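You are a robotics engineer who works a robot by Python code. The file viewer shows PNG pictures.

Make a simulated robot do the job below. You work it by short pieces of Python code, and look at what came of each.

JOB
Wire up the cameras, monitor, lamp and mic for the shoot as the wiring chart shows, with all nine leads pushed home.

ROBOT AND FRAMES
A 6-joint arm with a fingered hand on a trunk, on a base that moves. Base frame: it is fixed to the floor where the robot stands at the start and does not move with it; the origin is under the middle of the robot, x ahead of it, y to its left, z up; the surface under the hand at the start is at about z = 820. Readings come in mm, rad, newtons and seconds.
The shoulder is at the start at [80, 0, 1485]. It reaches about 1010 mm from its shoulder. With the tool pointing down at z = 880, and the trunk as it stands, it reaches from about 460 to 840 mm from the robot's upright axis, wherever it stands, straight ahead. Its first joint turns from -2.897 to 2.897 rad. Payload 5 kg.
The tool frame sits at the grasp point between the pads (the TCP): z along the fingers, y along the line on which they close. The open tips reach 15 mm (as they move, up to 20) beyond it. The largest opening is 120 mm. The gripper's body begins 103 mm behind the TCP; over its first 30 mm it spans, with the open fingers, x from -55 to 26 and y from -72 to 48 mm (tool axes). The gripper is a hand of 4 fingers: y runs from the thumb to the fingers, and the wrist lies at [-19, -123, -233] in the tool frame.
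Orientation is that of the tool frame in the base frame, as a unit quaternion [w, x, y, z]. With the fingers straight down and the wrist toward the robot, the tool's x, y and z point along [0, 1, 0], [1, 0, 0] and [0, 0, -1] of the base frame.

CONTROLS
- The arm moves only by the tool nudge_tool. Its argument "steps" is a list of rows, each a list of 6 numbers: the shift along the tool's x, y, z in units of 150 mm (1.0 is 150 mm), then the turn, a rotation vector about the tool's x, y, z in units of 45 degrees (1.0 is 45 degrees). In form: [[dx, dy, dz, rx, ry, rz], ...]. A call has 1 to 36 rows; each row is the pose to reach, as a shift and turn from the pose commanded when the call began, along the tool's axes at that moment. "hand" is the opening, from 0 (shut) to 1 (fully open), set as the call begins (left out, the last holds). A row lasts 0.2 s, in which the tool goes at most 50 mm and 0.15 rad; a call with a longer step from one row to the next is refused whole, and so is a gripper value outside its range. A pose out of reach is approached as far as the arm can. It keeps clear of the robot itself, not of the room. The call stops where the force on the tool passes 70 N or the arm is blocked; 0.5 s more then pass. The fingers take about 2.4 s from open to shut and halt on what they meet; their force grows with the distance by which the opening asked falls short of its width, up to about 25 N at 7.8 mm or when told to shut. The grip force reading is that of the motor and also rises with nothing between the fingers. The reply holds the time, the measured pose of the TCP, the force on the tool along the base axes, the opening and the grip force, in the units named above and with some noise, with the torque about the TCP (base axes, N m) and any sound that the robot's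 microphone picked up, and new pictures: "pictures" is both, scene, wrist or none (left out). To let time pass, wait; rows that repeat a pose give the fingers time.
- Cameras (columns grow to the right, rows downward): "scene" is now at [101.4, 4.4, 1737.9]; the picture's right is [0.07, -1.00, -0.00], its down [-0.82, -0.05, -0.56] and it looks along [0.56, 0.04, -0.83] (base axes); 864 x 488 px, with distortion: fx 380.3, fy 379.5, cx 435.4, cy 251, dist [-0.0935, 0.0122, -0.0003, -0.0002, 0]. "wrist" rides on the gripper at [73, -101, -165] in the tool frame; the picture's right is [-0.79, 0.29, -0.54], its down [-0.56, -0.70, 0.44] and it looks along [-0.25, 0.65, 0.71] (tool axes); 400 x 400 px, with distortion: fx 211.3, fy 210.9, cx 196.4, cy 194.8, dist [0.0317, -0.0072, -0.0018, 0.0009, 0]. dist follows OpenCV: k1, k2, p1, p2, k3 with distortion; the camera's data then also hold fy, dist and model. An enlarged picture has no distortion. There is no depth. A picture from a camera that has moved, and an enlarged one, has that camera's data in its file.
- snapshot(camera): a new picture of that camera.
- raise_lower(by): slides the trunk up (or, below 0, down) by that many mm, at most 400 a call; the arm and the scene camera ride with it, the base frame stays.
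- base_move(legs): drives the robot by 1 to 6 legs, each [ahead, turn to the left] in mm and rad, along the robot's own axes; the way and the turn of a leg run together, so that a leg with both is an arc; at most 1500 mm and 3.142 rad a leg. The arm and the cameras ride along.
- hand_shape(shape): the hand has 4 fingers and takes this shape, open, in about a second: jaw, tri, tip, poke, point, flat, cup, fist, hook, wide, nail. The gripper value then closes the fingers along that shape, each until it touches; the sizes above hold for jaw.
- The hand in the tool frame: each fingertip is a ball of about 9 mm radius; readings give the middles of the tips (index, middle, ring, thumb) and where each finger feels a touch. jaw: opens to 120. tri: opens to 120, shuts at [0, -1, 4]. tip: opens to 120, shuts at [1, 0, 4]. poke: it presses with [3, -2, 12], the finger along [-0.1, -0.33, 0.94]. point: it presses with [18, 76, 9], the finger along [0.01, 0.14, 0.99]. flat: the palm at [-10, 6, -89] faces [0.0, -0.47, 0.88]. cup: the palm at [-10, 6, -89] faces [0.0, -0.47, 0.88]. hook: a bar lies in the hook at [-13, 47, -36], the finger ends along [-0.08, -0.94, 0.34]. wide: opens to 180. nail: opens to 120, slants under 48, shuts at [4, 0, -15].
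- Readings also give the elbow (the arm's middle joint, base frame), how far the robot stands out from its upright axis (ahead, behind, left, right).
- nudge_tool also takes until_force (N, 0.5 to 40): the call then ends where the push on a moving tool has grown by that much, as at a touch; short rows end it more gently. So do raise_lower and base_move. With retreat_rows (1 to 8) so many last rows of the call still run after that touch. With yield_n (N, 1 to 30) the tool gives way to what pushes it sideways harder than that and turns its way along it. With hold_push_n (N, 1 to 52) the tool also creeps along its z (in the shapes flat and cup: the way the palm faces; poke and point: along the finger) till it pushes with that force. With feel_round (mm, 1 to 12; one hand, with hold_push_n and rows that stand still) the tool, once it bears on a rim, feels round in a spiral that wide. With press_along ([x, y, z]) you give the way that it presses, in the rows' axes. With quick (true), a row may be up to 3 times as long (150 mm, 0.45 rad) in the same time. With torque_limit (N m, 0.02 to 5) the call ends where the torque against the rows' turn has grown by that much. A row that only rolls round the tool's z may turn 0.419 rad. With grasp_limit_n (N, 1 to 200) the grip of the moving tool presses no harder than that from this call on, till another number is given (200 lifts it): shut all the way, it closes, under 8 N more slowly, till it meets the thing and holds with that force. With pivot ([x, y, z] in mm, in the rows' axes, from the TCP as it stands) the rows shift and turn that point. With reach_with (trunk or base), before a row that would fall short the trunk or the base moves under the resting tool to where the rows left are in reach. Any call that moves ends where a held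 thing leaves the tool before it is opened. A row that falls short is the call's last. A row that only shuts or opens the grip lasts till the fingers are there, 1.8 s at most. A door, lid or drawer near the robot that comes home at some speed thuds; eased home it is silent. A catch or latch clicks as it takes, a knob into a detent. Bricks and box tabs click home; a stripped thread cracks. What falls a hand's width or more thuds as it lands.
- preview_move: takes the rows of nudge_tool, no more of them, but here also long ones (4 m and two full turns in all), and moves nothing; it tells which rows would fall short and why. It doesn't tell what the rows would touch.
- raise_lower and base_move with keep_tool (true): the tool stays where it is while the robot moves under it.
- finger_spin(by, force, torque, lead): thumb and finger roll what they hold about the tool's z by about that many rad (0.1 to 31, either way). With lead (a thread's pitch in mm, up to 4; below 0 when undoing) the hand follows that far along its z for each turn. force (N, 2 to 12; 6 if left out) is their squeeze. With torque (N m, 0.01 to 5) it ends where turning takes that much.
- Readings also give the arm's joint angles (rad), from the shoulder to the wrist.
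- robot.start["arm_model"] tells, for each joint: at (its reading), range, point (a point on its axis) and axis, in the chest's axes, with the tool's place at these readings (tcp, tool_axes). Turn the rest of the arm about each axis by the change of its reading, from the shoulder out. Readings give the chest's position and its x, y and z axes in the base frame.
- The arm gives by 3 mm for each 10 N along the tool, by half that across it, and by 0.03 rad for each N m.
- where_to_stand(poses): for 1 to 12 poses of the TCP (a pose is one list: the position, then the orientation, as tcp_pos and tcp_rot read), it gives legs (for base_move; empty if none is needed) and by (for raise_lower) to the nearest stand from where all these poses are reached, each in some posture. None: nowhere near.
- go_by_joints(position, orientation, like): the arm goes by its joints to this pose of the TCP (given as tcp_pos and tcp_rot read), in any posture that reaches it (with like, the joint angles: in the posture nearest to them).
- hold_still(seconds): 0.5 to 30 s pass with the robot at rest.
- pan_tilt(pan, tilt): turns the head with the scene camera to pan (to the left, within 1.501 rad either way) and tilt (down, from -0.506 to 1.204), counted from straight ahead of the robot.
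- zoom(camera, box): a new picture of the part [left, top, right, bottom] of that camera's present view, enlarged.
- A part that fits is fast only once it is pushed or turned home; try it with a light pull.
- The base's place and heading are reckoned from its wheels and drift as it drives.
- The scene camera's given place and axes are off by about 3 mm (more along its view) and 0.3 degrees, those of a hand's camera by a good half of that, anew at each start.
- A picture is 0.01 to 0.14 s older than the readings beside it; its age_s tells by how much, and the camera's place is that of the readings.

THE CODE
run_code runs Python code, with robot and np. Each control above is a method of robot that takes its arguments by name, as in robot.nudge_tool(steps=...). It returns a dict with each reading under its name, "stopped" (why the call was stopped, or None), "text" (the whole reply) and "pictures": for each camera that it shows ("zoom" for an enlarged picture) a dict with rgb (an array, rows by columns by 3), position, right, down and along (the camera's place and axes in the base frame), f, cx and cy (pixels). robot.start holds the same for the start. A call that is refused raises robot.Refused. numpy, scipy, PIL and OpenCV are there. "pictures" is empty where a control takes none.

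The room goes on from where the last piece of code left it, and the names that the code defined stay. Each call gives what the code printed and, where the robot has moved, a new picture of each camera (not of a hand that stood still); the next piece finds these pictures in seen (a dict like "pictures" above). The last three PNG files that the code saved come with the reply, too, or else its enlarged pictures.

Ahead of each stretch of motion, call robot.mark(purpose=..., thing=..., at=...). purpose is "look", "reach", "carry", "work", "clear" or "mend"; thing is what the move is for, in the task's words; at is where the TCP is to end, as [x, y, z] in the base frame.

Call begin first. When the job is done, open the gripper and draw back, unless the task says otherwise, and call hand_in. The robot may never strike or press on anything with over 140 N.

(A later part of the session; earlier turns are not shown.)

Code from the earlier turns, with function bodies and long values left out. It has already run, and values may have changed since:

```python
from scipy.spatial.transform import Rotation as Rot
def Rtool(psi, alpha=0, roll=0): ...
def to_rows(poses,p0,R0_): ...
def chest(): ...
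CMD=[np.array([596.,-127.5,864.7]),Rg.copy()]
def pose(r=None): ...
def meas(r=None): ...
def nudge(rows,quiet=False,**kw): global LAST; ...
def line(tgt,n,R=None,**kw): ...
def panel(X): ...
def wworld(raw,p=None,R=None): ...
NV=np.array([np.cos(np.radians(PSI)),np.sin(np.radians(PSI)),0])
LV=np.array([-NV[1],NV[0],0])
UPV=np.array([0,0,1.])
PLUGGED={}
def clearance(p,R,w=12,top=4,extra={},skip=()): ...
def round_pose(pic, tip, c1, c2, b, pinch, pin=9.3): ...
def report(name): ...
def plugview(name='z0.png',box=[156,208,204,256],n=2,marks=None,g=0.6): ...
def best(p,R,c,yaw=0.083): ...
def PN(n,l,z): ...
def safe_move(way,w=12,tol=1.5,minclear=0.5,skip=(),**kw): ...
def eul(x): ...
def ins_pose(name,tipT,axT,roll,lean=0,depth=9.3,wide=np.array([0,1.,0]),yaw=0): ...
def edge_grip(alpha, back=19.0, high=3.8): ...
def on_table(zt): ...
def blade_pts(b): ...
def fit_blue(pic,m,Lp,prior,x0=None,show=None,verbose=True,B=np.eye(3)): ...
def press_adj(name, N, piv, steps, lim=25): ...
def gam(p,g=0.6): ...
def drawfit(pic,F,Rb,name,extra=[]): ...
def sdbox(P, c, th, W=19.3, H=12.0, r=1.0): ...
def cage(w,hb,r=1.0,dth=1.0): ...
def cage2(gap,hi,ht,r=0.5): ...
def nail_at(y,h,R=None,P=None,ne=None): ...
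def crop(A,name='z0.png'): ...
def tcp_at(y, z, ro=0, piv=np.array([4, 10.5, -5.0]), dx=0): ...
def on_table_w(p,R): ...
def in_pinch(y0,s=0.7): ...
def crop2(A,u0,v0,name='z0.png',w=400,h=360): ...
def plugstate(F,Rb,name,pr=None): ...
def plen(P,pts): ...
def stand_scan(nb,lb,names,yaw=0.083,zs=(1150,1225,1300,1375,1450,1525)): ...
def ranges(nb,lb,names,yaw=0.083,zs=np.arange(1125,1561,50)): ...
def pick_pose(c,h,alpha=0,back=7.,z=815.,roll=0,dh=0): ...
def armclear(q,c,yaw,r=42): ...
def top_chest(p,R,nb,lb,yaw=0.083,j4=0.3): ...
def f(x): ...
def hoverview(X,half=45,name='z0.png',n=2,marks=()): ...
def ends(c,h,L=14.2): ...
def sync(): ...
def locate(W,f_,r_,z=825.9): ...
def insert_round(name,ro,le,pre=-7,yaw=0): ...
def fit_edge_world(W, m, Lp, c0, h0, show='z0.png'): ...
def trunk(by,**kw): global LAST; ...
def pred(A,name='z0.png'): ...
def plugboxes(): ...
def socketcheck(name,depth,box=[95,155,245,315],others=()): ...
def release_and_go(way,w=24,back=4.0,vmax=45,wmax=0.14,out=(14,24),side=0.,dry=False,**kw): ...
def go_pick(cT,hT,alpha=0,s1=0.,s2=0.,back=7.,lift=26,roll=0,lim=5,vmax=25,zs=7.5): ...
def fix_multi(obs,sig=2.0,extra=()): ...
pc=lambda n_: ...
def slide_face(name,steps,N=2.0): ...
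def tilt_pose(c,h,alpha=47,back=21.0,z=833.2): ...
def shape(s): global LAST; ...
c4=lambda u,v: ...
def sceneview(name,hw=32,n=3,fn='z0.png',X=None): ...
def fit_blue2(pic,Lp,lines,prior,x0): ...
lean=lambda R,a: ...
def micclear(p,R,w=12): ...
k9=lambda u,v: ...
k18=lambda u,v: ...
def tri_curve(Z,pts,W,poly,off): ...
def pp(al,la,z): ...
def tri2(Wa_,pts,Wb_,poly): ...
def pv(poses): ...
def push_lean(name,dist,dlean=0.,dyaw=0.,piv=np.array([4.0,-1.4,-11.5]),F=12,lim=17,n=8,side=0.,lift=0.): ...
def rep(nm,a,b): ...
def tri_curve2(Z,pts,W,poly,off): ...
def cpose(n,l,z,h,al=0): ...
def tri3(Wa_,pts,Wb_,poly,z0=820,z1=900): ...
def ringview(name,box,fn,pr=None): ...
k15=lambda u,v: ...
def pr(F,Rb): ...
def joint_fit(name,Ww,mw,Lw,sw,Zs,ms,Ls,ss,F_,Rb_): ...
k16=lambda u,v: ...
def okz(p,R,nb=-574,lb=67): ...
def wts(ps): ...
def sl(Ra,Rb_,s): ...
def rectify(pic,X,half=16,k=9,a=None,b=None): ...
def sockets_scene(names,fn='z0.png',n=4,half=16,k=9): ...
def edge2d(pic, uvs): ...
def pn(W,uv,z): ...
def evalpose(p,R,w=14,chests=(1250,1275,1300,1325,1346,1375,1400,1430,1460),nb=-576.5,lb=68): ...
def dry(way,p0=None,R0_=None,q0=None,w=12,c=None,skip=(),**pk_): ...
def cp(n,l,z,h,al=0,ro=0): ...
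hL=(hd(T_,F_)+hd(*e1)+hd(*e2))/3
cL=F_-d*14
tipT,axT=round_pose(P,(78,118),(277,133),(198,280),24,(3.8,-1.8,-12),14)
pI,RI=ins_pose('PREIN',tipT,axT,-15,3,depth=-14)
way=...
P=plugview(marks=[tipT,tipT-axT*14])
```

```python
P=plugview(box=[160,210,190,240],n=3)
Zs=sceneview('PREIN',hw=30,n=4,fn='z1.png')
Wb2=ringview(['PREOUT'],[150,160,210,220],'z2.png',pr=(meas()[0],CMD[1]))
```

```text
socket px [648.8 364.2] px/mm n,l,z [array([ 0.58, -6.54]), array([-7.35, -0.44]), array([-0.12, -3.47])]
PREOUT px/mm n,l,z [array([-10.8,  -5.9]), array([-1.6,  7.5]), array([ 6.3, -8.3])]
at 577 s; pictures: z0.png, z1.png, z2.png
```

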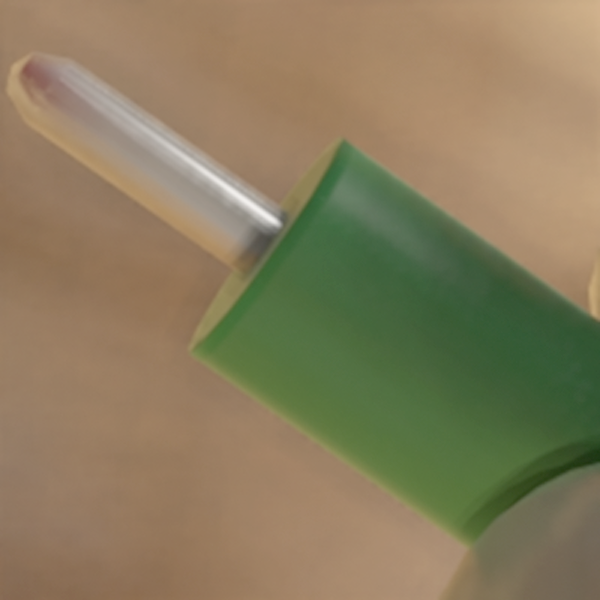

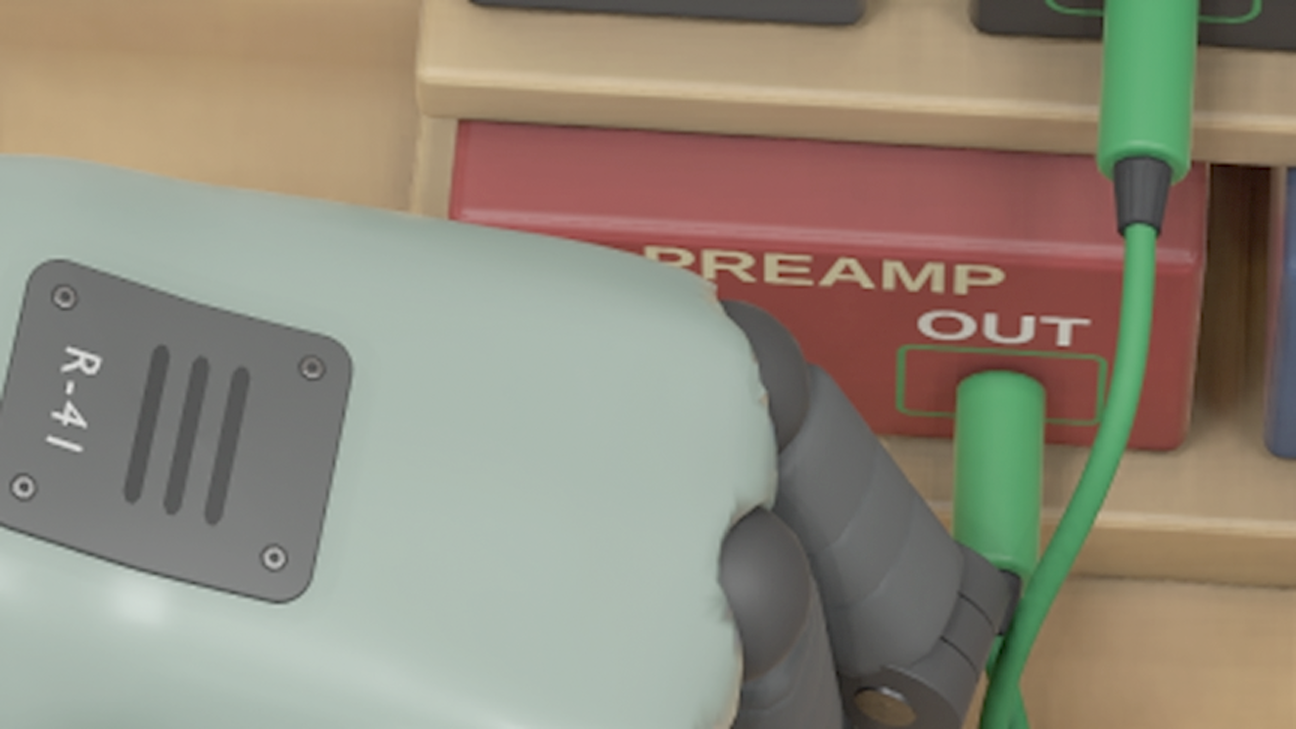

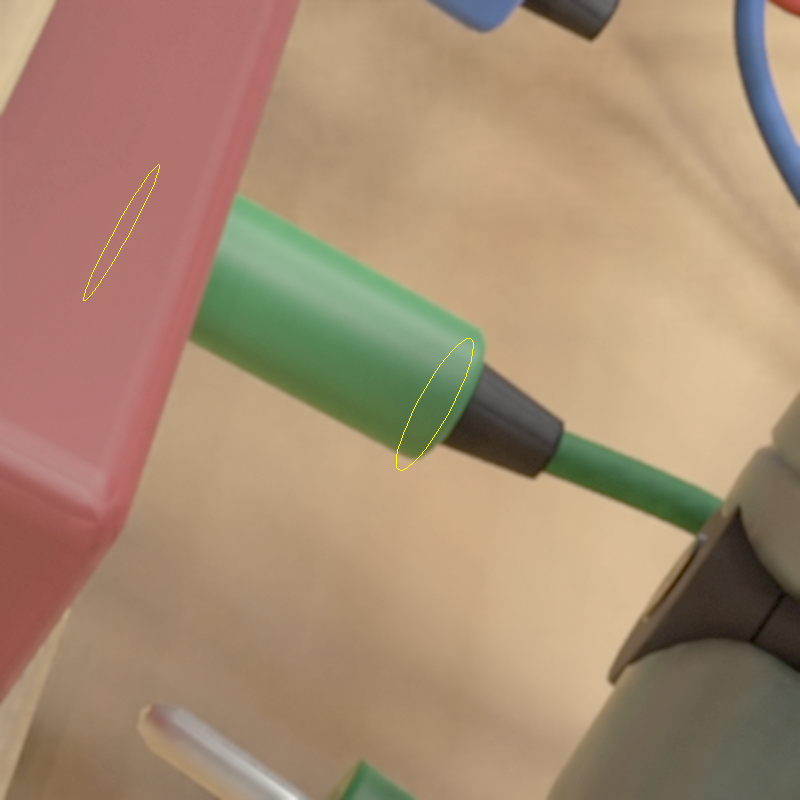

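```python
tipT,axT=round_pose(P,(17,68),(345,138),(190,350),13,(3.6,-2.5,-10.4),14)
for le in (3,0):
    pI,RI=ins_pose('PREIN',tipT,axT,-15,le,depth=-4); print(le,panel(pI).round(1),clearance(pI,RI,12,2),clearance(*ins_pose('PREIN',tipT,axT,-15,le,depth=14),12,3),best(pI,RI,chest()[0])[0].round(2), np.degrees(Rot.from_matrix(RI@CMD[1].T).as_rotvec()).round(1))
report('PREIN')
```

```text
face [26.948 -0.329 -7.997] tip [40.802  1.264 -6.767] yaw 6.6 pitch 5.0 dia 11.84 grip behind face 23.6 miss 0.6 tip px [17.762 65.359]
3 [-43.5 118.5 845.4] [(11.6, 'index', 'plug PREOUT'), (11.7, 'index', 'relief PREOUT')] [(8.0, 'index', 'plug PREOUT'), (12.1, 'index', 'low'), (12.2, 'index', 'relief PREOUT')] [-0.52  0.19  0.    1.26 -0.88 -1.73  1.99] [-0.4 -2.2 12.5]
0 [-44.  118.5 847.5] [(12.1, 'index', 'plug PREOUT'), (12.8, 'index', 'relief PREOUT')] [(9.2, 'index', 'plug PREOUT'), (11.1, 'index', 'low'), (13.6, 'index', 'relief PREOUT')] [-0.51  0.21  0.    1.25 -0.86 -1.76  1.94] [-0.4  0.8 12.5]
   tip rel socket: meas [-14.   -8.2  -5.6] cmd [-13.7  -8.2  -5.1] F panel [-0.9  0.3 -0.5]
at 577 s; pictures: none, as the robot has not moved
```

```python
OFF=-LV*0.7+UPV*1.2
pI,RI=ins_pose('PREIN',tipT,axT,-15,1,depth=-4)
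r=line(pI+OFF,4,RI,quiet=True); report('PREIN'); print(r['touch'],r['fingertips'])
P=plugview(box=[160,210,190,240],n=3,marks=[tipT,tipT-axT*14])
Zs=sceneview('PREIN',hw=30,n=3,fn='z1.png')
Wb2=ringview(['PREOUT','PREIN'],[135,165,215,245],'z2.png',pr=(meas()[0],CMD[1]))
```

```text
tip rel socket: meas [-5.9 -0.7  1.4] cmd [-4.  -0.7  1.2] F panel [-0.4  1.2  0. ]
[[7.0, 3.2, -9.9], None, None, [7.3, -8.0, -10.3]] [[10.5, 7.0, -14.4], [-11.1, -2.2, -70.5], [-32.9, -3.8, -76.5], [4.8, -14.1, -16.0]]
socket px [648.9 364.5] px/mm n,l,z [array([ 0.58, -6.54]), array([-7.35, -0.44]), array([-0.12, -3.47])]
PREOUT px/mm n,l,z [array([-7.3, -5.2]), array([-2.4,  4.6]), array([ 4.8, -5.7])]
PREIN px/mm n,l,z [array([-8.9, -6.2]), array([-3.4,  6.8]), array([ 5.4, -6.2])]
at 578 s; pictures: scene, wrist, z0.png, z1.png, z2.png
```

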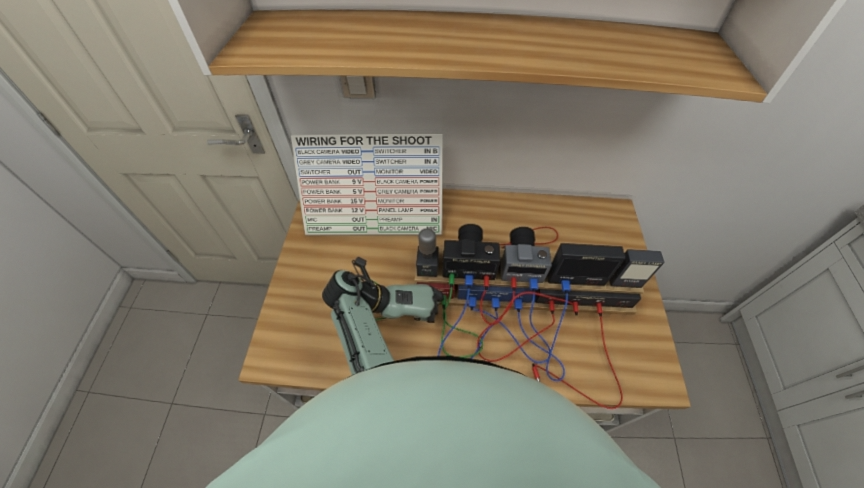

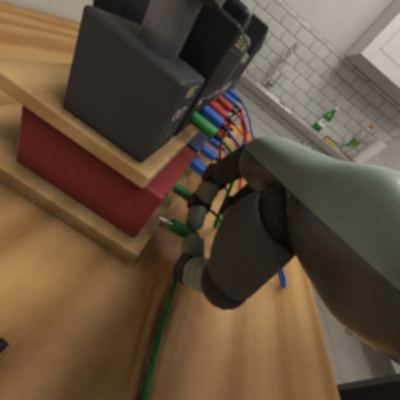

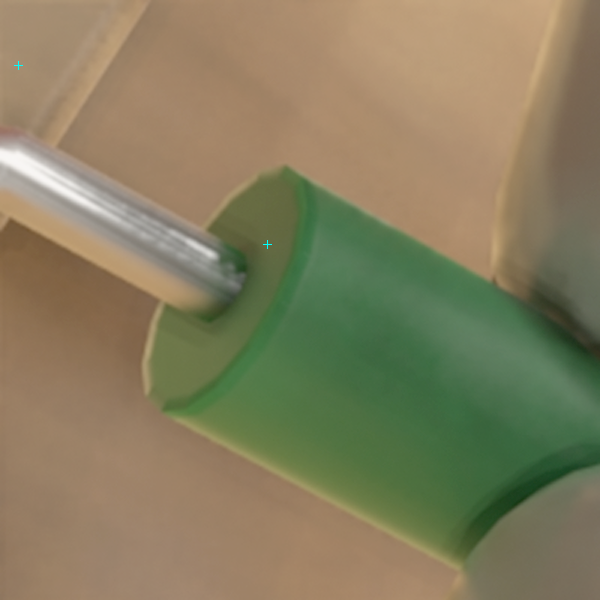

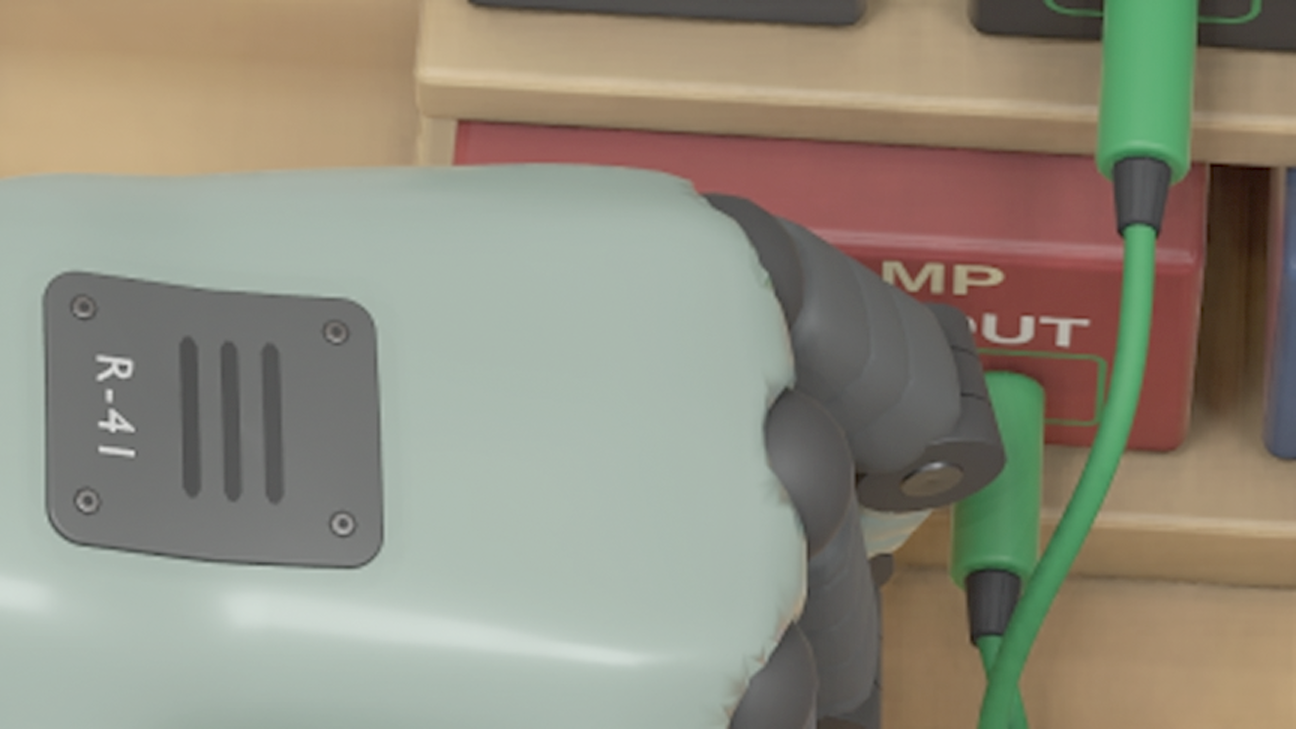

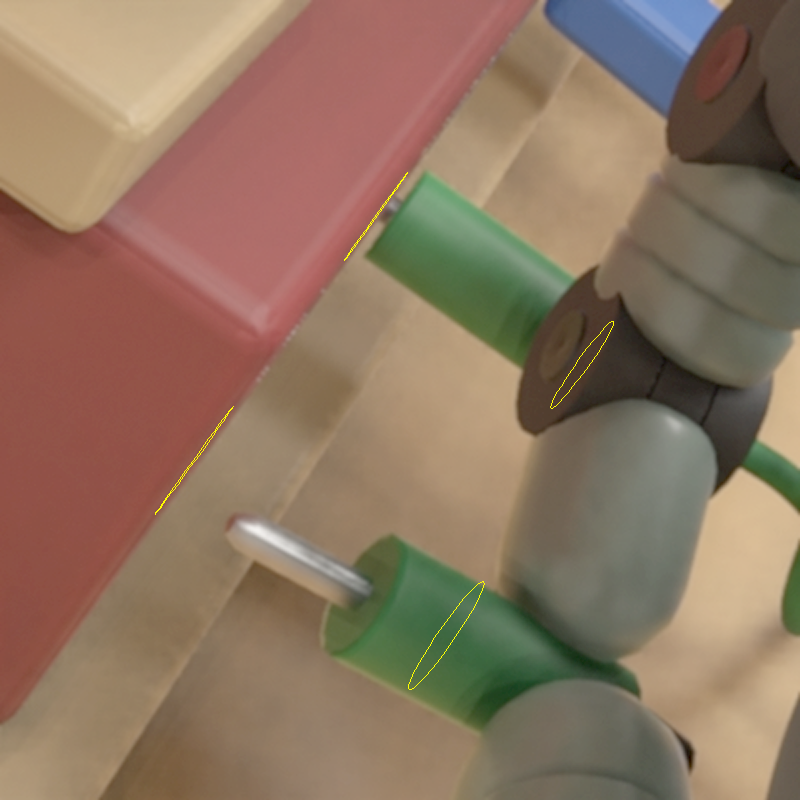

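```python
robot.mark(purpose='work',thing='green lead plug into PREAMP IN',at=[float(v) for v in CMD[0]+NV*18])
r=nudge([[0,0,0,0,0,0]]*3,hand=0,grasp_limit_n=7)
P=plugview(n=3)
Wb2=ringview(['PREOUT'],[155,170,195,210],'z1.png',pr=(meas()[0],CMD[1]))
```

```text
t 578.8 p [709.1 103.5 848.6] F [-1.5, -0.5, -0.3] T [0.0, -0.01, -0.02] w 2.8 ff 7.8 stop None
   tips [5.1, 9.0, -15.0] [5.0, -15.1, -15.7] q [-0.513, 0.202, 0.0, 1.262, -0.864, -1.759, 1.951]
   > mean force: [-0.07, 0.44, -0.24]
   > touch: [[4.2, 2.8, -9.6], -, -, [1.3, -8.7, -10.0]]
   > joints allow a turn about the tool's z of: [1.047, -4.712]
   cmd [710.589 104.52  848.005] fk [709.227 105.494 848.575] dR [ 0.015  0.249 -0.282]
PREOUT px/mm n,l,z [array([-14.6, -10.4]), array([-4.7,  9.3]), array([  9.6, -11.4])]
at 579 s; pictures: scene, wrist, z0.png, z1.png
```

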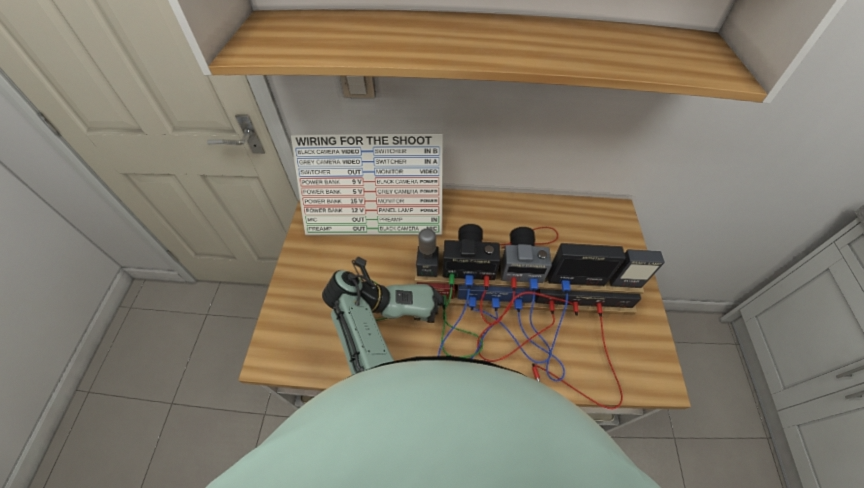

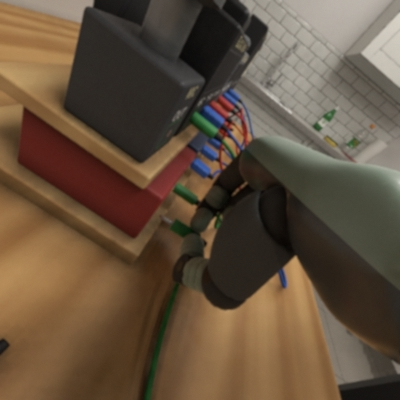

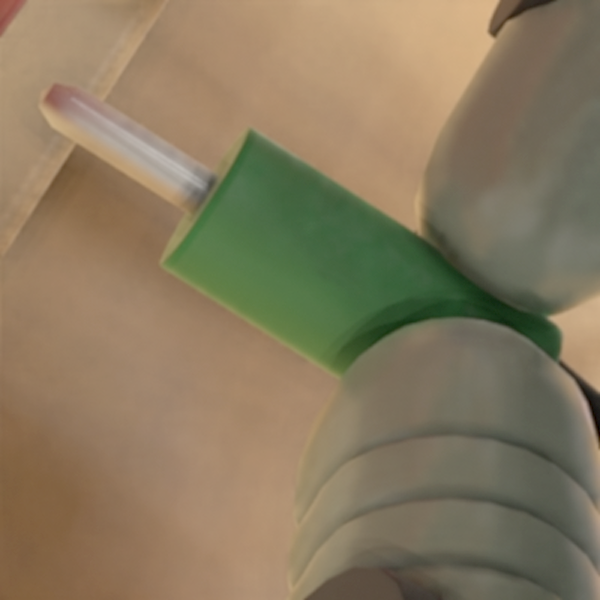

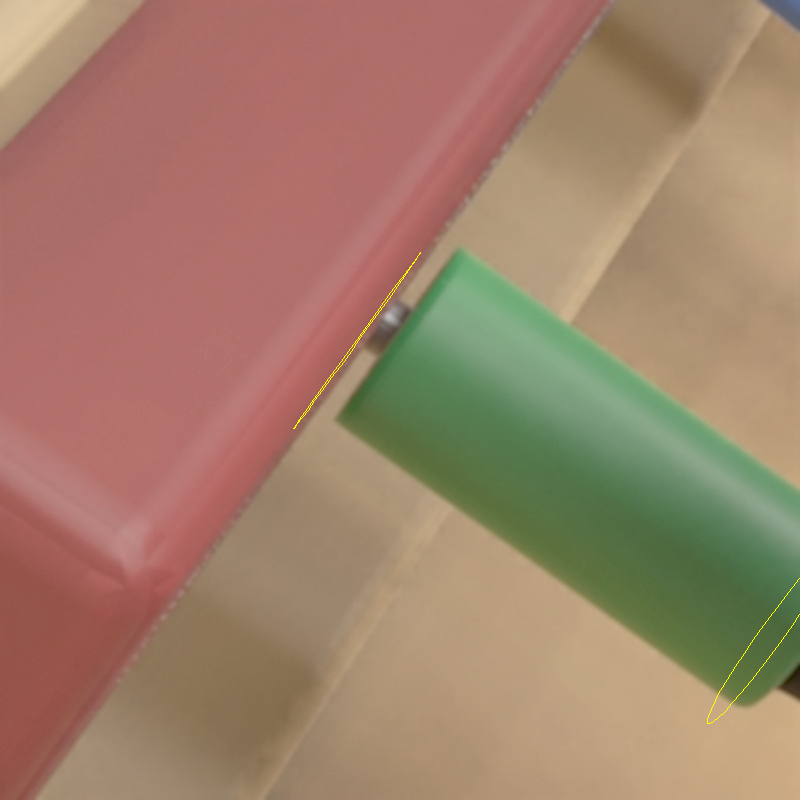

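```python
tipT,axT=round_pose(P,(45,95),(251,129),(163,263),8.5,(3.6,-2.7,-10.2),14)
print('perp offset of PREOUT px',np.dot(np.array([400,334])-np.array([357.5,341]),[0.58,-0.815]),' per mm z',np.dot([9.6,-11.4],[0.58,-0.815]),'l',np.dot([-4.7,9.3],[0.58,-0.815]))
print('plug axis in panel',np.round([(CMD[1]@axT)@v for v in (NV,LV,UPV)],3)); report('PREIN')
```

```text
face [26.839 -1.662 -7.278] tip [40.721 -0.721 -5.734] yaw 3.9 pitch 6.3 dia 11.51 grip behind face 23.4 miss 0.6 tip px [44.549 92.424]
perp offset of PREOUT px 30.354999999999997  per mm z 14.859 l -10.3055
plug axis in panel [ 0.999  0.039 -0.016]
   tip rel socket: meas [-5.5  0.8  0.1] cmd [-4.2  0.9 -0.3] F panel [-1.5 -0.4 -0.3]
at 579 s; pictures: none, as the robot has not moved
```

```python
OFF=-LV*1.0+UPV*0.95
pI,RI=ins_pose('PREIN',tipT,axT,-15,0.5,depth=-2)
p0,R0_=pose()
poses=[((p0+pI+OFF)/2,sl(R0_,RI,0.5)),(pI+OFF,RI)]+[(pI+OFF+NV*d_,RI) for d_ in (1.5,3,4.5,6,7.5,9)]
r=nudge(to_rows(poses,p0,R0_),until_force=2.5,quiet=True); CMD[1]=RI; print(r['stopped'],r['touch'],r['fingertips'][0],r['fingertips'][3]); report('PREIN')
Wb2=ringview(['PREOUT','PREIN'],[135,165,215,245],'z2.png',pr=(meas()[0],CMD[1]))
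```

```text
stopped in row 7: the force on the tool changed by as much as was asked; the commanded pose now lies on the row's line, as far along as the tool got [[3.7, 3.6, -10.0], None, None, [2.2, -6.9, -9.7]] [5.1, 8.9, -13.9] [3.7, -14.6, -15.9]
   tip rel socket: meas [0.8 0.3 0.5] cmd [0.9 0.1 0.6] F panel [-1.2  0.4 -0.2]
PREOUT px/mm n,l,z [array([-7.5, -4.9]), array([-1.9,  4.9]), array([ 4.7, -5.8])]
PREIN px/mm n,l,z [array([-9.1, -5.7]), array([-2.8,  7.2]), array([ 5.3, -6.2])]
at 581 s; pictures: scene, wrist, z2.png
```

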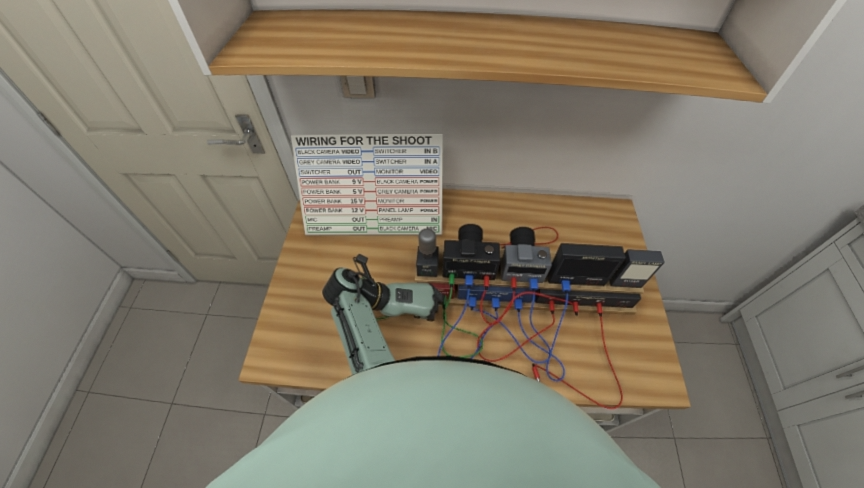

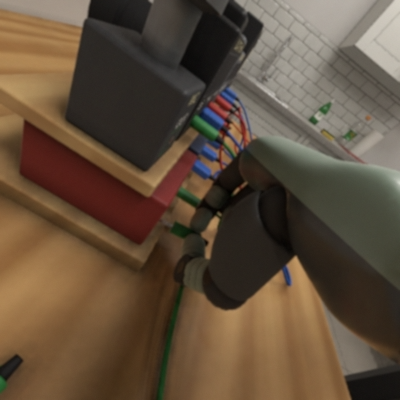

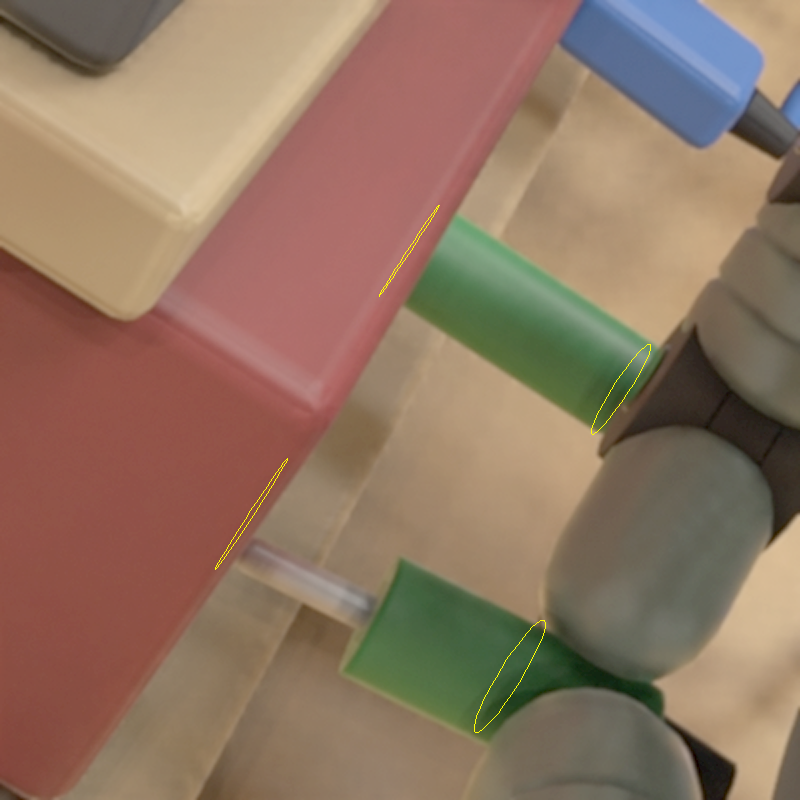

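```python
robot.mark(purpose='mend',thing='green lead plug at PREAMP IN',at=[float(v) for v in CMD[0]-NV*7])
r=line(CMD[0]-NV*7,3,hand=0,grasp_limit_n=12,quiet=True); print(r['touch'],r['fingertips'][0],r['fingertips'][3],r['width'],r['finger_force']); sync()
P=plugview(box=[156,210,196,250],n=4)
Wb2=ringview(['PREOUT','PREIN'],[145,175,211,241],'z1.png')
```

```text
[[3.9, 4.2, -9.2], None, None, [3.5, -6.6, -10.1]] [5.7, 9.2, -13.8] [3.7, -14.6, -15.9] 2.5 12.1
sync preview [709.7 104.1 848.6] meas [708.9 103.9 848.4] dR [ 0.13 -0.08  0.02]
PREOUT px/mm n,l,z [array([-9.1, -6. ]), array([-2.6,  5.9]), array([ 5.6, -7.1])]
PREIN px/mm n,l,z [array([-11.1,  -7. ]), array([-3.8,  8.6]), array([ 6.3, -7.6])]
at 581 s; pictures: scene, wrist, z0.png, z1.png
```

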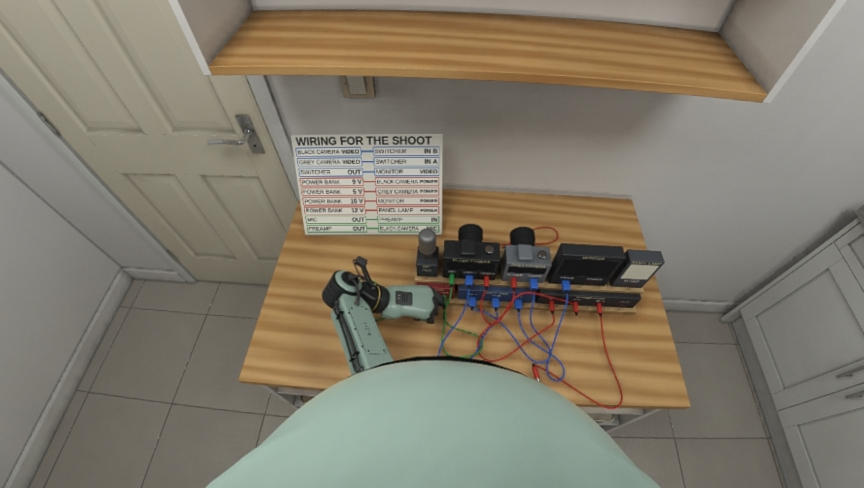

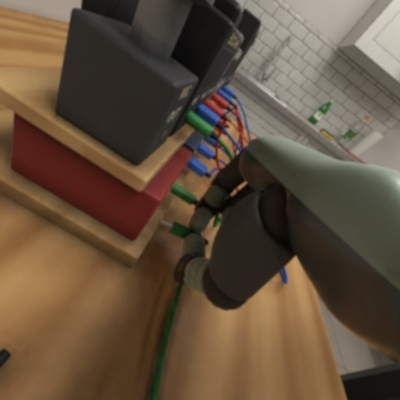

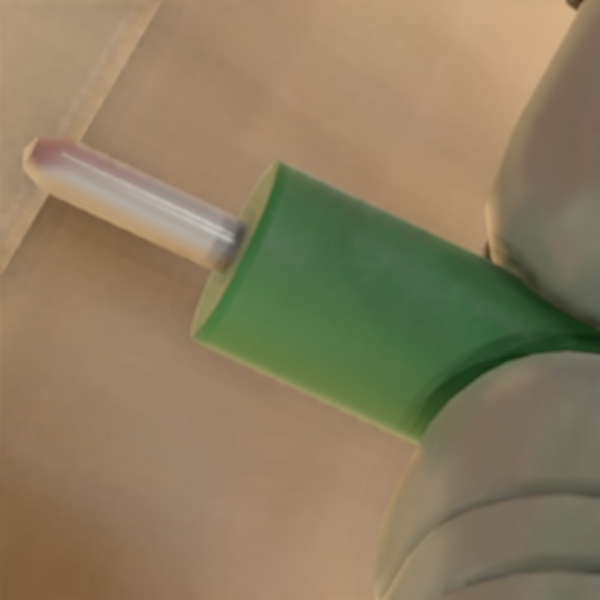

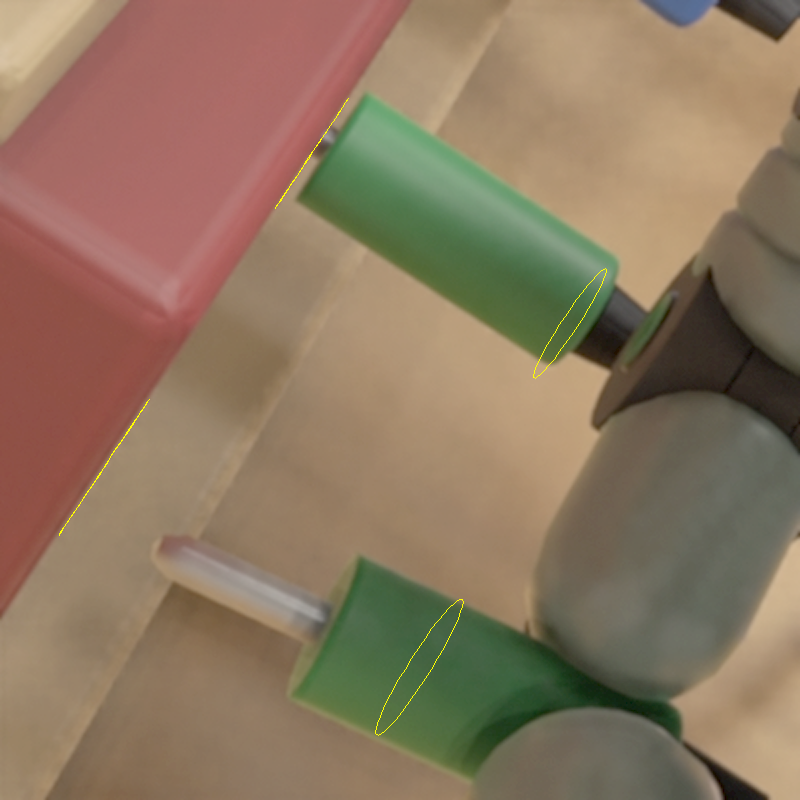

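```python
tipT,axT=round_pose(P,(27,158),(279,161),(194,338),11.5,(3.7,-2.2,-10.2),14)
print('plug axis in panel',np.round([(CMD[1]@axT)@v for v in (NV,LV,UPV)],3)); report('PREIN')
OFF=-LV*1.0+UPV*1.1
pI,RI=ins_pose('PREIN',tipT,axT,-15,-1,depth=-3); print(np.degrees(Rot.from_matrix(RI@CMD[1].T).as_rotvec()).round(1),clearance(pI+NV*17,RI,12,3),best(pI,RI,chest()[0])[0].round(2))
r=line(pI+OFF,4,RI,quiet=True); report('PREIN'); print(r['touch'],r['fingertips'][0],r['fingertips'][3])
P=plugview(box=[156,210,196,250],n=4,marks=[tipT,tipT-axT*14])
Wb2=ringview(['PREOUT','PREIN'],[145,175,211,241],'z1.png')
```

```text
face [25.995 -3.916 -5.982] tip [39.762 -4.669 -3.556] yaw -3.1 pitch 10.0 dia 11.71 grip behind face 22.7 miss 0.6 tip px [ 25.297 153.648]
plug axis in panel [ 0.991  0.104 -0.087]
   tip rel socket: meas [-6.9  2.2 -2.2] cmd [-6.5  2.2 -2.2] F panel [ 0.  -0.6 -0.5]
[ 0.3 -4.  -6. ] [(9.9, 'index', 'plug PREOUT'), (13.5, 'index', 'relief PREOUT'), (13.9, 'index', 'low')] [-0.52  0.24  0.    1.2  -0.85 -1.8   2.13]
   tip rel socket: meas [-2.8  0.1  1.2] cmd [-3.  -1.   1.1] F panel [-1.4  0.5 -0.6]
[[2.7, 2.8, -8.5], None, None, [3.5, -6.9, -10.5]] [5.7, 9.2, -13.8] [3.7, -14.6, -15.9]
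PREOUT px/mm n,l,z [array([-9.7, -4.8]), array([-1.7,  6.5]), array([ 4.8, -7.4])]
PREIN px/mm n,l,z [array([-11.7,  -5.5]), array([-2.5,  9.4]), array([ 5.6, -7.9])]
at 583 s; pictures: scene, wrist, z0.png, z1.png
```

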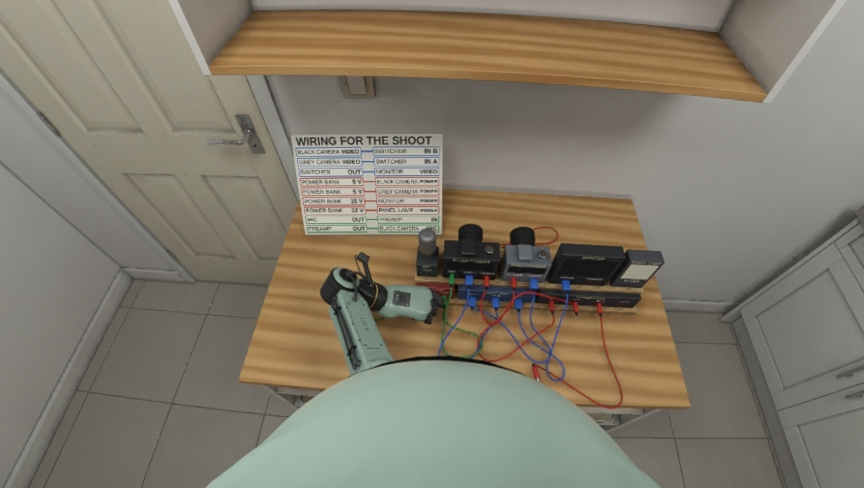

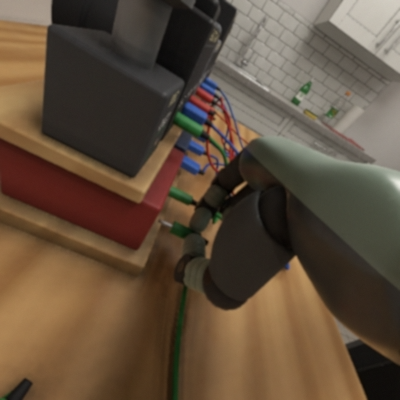

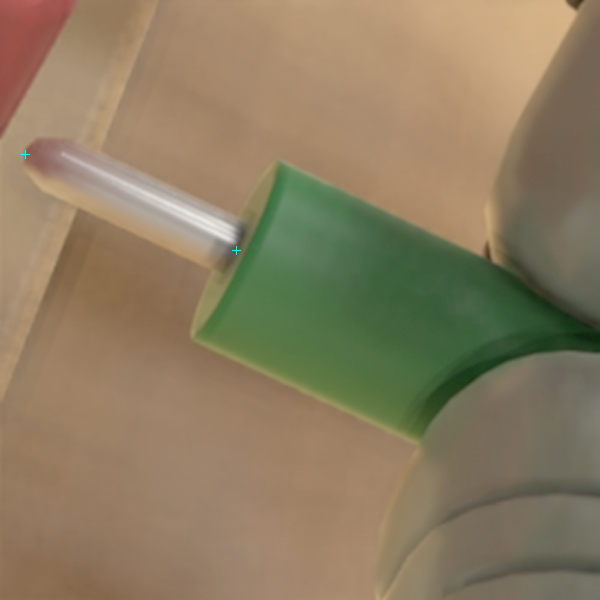

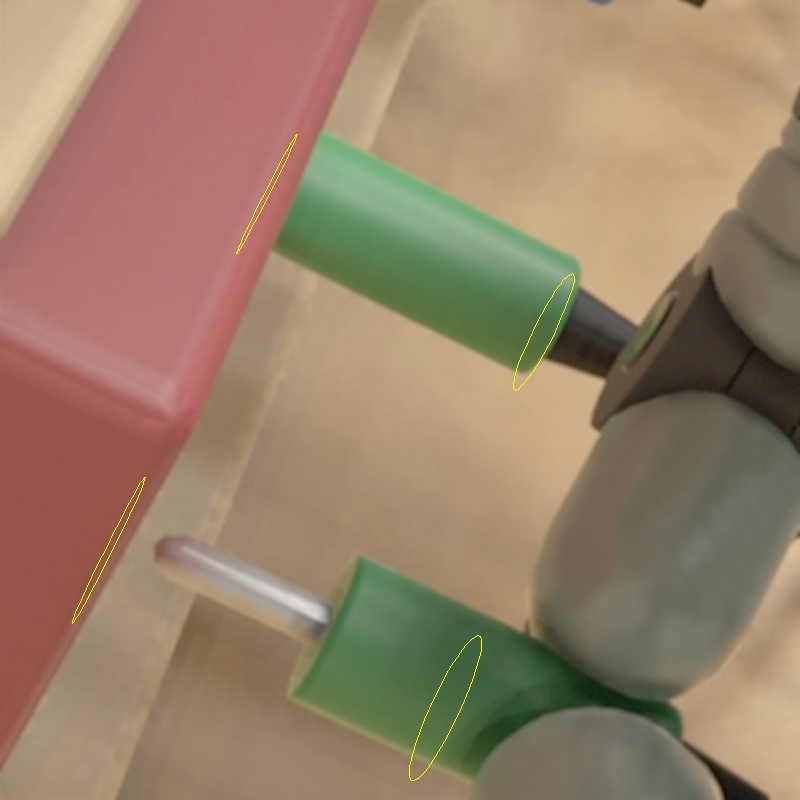

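```python
robot.mark(purpose='work',thing='green lead plug into PREAMP IN',at=[float(v) for v in CMD[0]+NV*17])
p0,R0_=pose()
r=nudge(to_rows([(p0+NV*d_,R0_) for d_ in (1.5,3,4.5,6,7.5,9,10.5)],p0,R0_),until_force=2.2,quiet=True); CMD[1]=R0_; print(r['stopped'],r['touch'],r['fingertips'][0],r['fingertips'][3]); report('PREIN')
P=plugview(box=[156,210,196,250],n=3,marks=[tipT,tipT-axT*14])
```

```text
stopped in row 7: the force on the tool changed by as much as was asked; the commanded pose now lies on the row's line, as far along as the tool got [[3.4, 2.2, -9.6], None, None, [0.9, -7.1, -9.7]] [5.7, 9.2, -13.8] [2.6, -13.9, -16.0]
   tip rel socket: meas [ 4.7 -0.6  1.7] cmd [ 4.7 -0.6  1.8] F panel [0.5 0.4 0.9]
at 585 s; pictures: scene, wrist, z0.png
```

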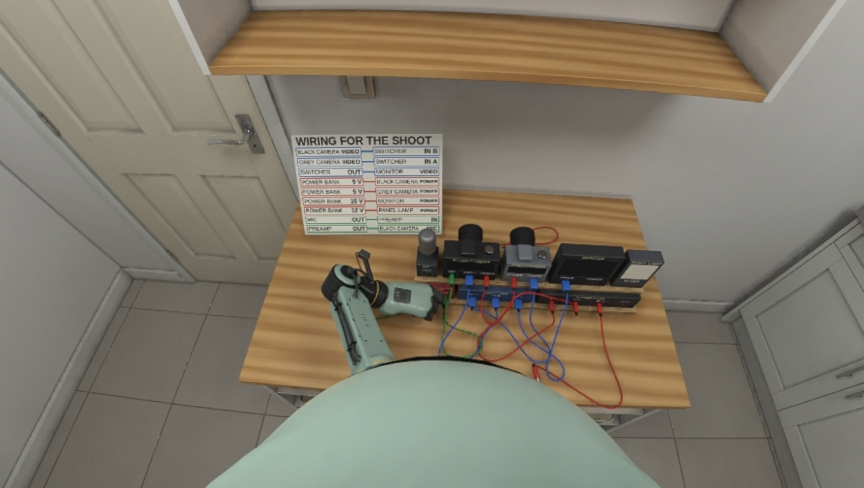

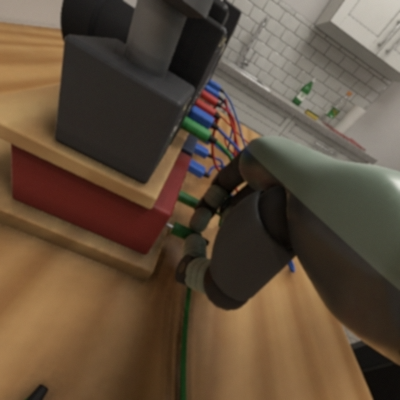

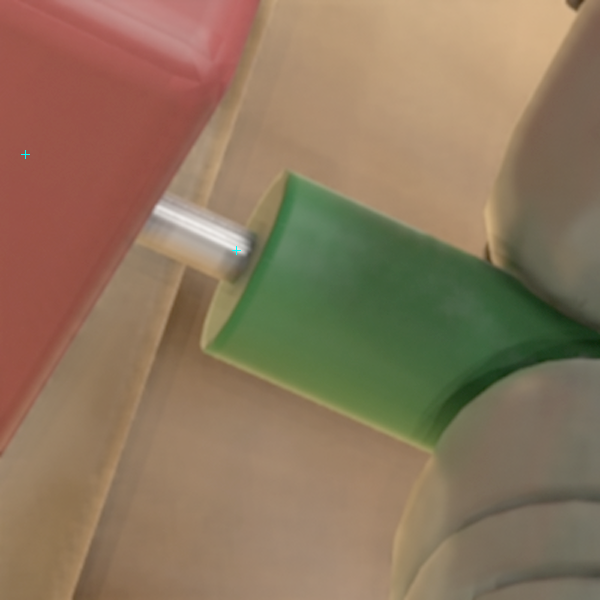

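```python
r=push_lean('PREIN',14,0,side=0.4,lift=0.6,lim=25,F=13)
P=plugview(box=[156,205,206,255],n=2)
```

```text
push: stop None | heard [] w 0.9 ff 24.9 touch [[3.7, 3.2, -9.9], None, None, [-0.2, -7.0, -8.8]] T [0.04, -0.12, -0.03] [5.9, 8.8, -13.8] [0.7, -13.8, -15.6]
   tip rel socket: meas [15.4 -1.   1.8] cmd [18.7 -0.2  2.4] F panel [-8.3 -0.5  1.2]
at 587 s; pictures: scene, wrist, z0.png
```

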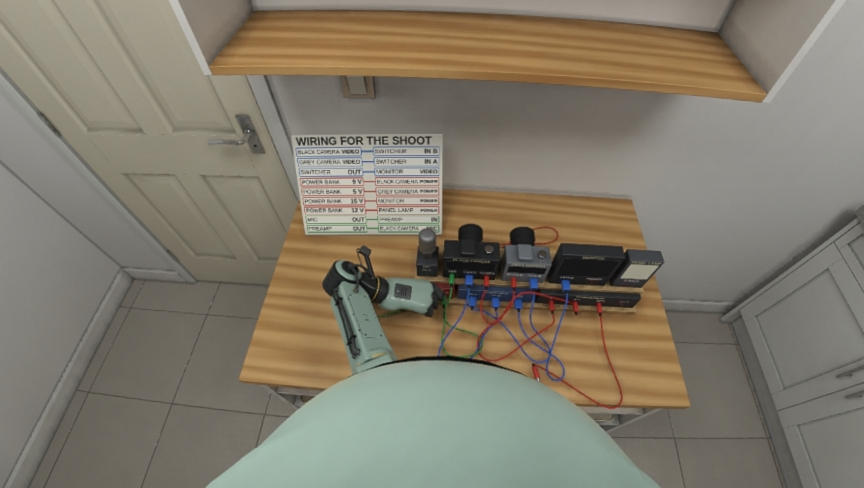

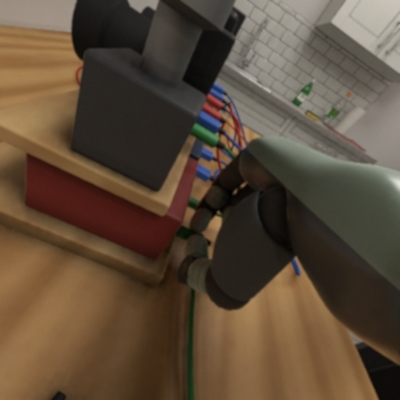

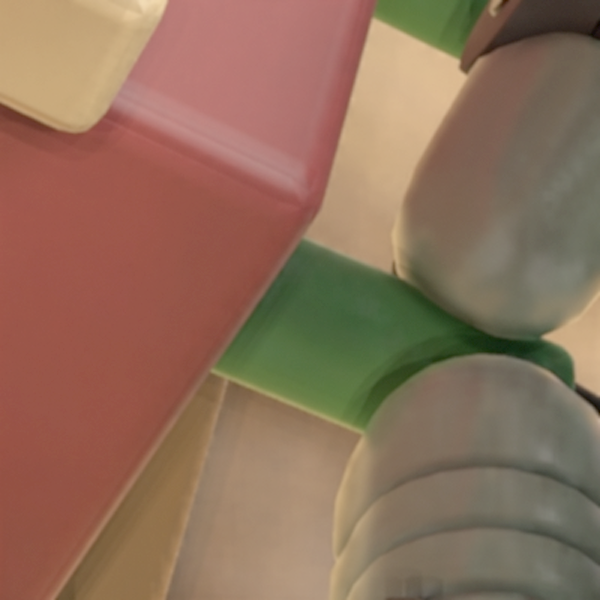

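```python
piv=np.array([3.5,-2.2,-10.2])
r=press_adj('PREIN',14.5,piv,[(0.2,0.2,0,0,0),(0.4,0.4,0,0,0),(0.6,0.6,0,0,0),(0.6,0.6,0,0,0),(0.6,0.6,0,0,0)],lim=25)
P=plugview(box=[156,205,206,255],n=2)
```

```text
['mean force: [-11.53, -2.97, 1.51]', 'touch: [[2.9, 2.6, -10.5], -, -, [-1.5, -6.6, -9.5]]', 'heard: snap'] T [0.03, -0.22, -0.05] w 0.9 ff 24.6 [5.9, 8.8, -13.8] [0.7, -13.8, -15.6]
   tip rel socket: meas [16.9 -1.5  1.7] cmd [16.9 -1.2  1.9] F panel [-13.9  -2.8   1.9]
at 588 s; pictures: scene, wrist, z0.png
```

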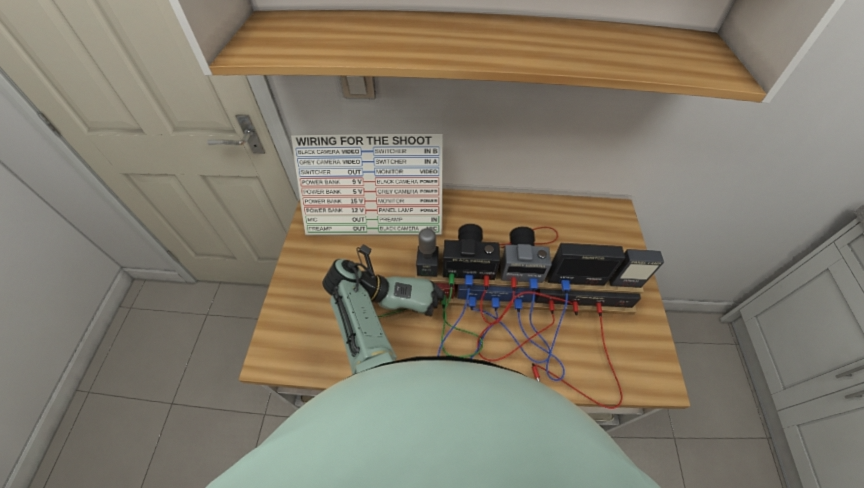

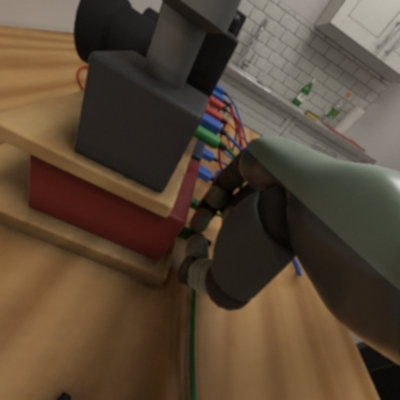

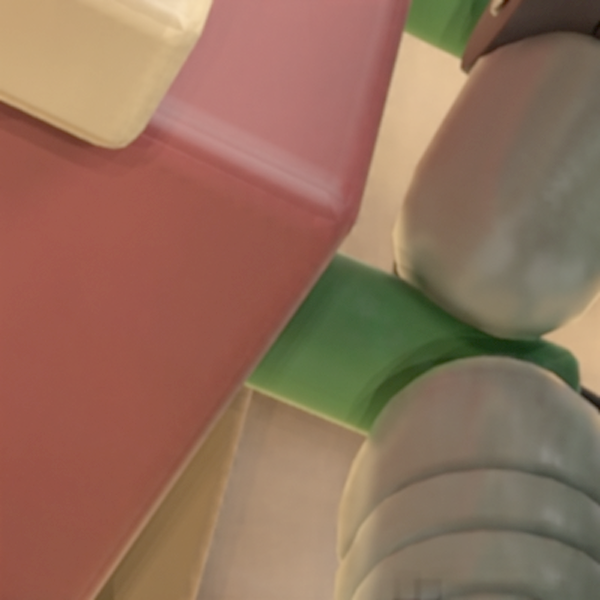

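```python
PLUGGED['PREIN']='green'
p0,R0_=pose(); print('cam n',panel(p0+R0_@np.array([73,-101,-165])))
pe=p0-NV*27-R0_[:,2]*27
print('cam n at end',panel(pe+NV*4.5+R0_@np.array([73,-101,-165])))
robot.mark(purpose='clear',thing='green lead at PREAMP IN',at=[float(v) for v in pe])
r=release_and_go([(pe,R0_)],w=23,back=8,side=0)
Wb2=ringview(['PREOUT','PREIN'],[120,165,200,245],'z1.png')
W_=wworld(robot.snapshot(camera='wrist')['pictures']['wrist']); print(panel(np.array(W_['position'])))
```

```text
cam n [ 28.978 258.485 992.629]
cam n at end [   2.248  265.61  1018.326]
rows 7 ik err 0.0 qmin [-0.54  0.21  1.16 -0.87 -1.87  2.08] qmax [-0.5   0.27  1.32 -0.86 -1.78  2.13] clear [(21.9, 'thumb', 'relief PREIN'), (27.1, 'thumb', 'relief PREIN')]
t 589.6 p [707.  111.9 876.5] F [0.4, 1.0, -0.3] T [0.01, -0.01, -0.01] w 22.2 ff 0.1 stop None
   tips [4.1, 20.6, -13.7] [3.1, -22.6, -15.8] q [-0.538, 0.22, 0.0, 1.304, -0.866, -1.871, 2.08]
   > joints allow a turn about the tool's z of: [0.349, -4.189]
   cmd [700.495 110.963 875.502] fk [706.513 112.368 875.922] dR [-0.012 -0.048 -0.109]
sync preview [706.7 112.1 875.9] meas [706.8 112.1 876.2] dR [-0.03  0.   -0.  ]
PREOUT px/mm n,l,z [array([-7.5, -3.6]), array([-1.7,  5.3]), array([ 3.4, -5.4])]
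PREIN px/mm n,l,z [array([-8.9, -4. ]), array([-2.4,  7.4]), array([ 3.8, -5.7])]
[   3.244  268.581 1021.637]
at 590 s; pictures: scene, wrist, z1.png
```

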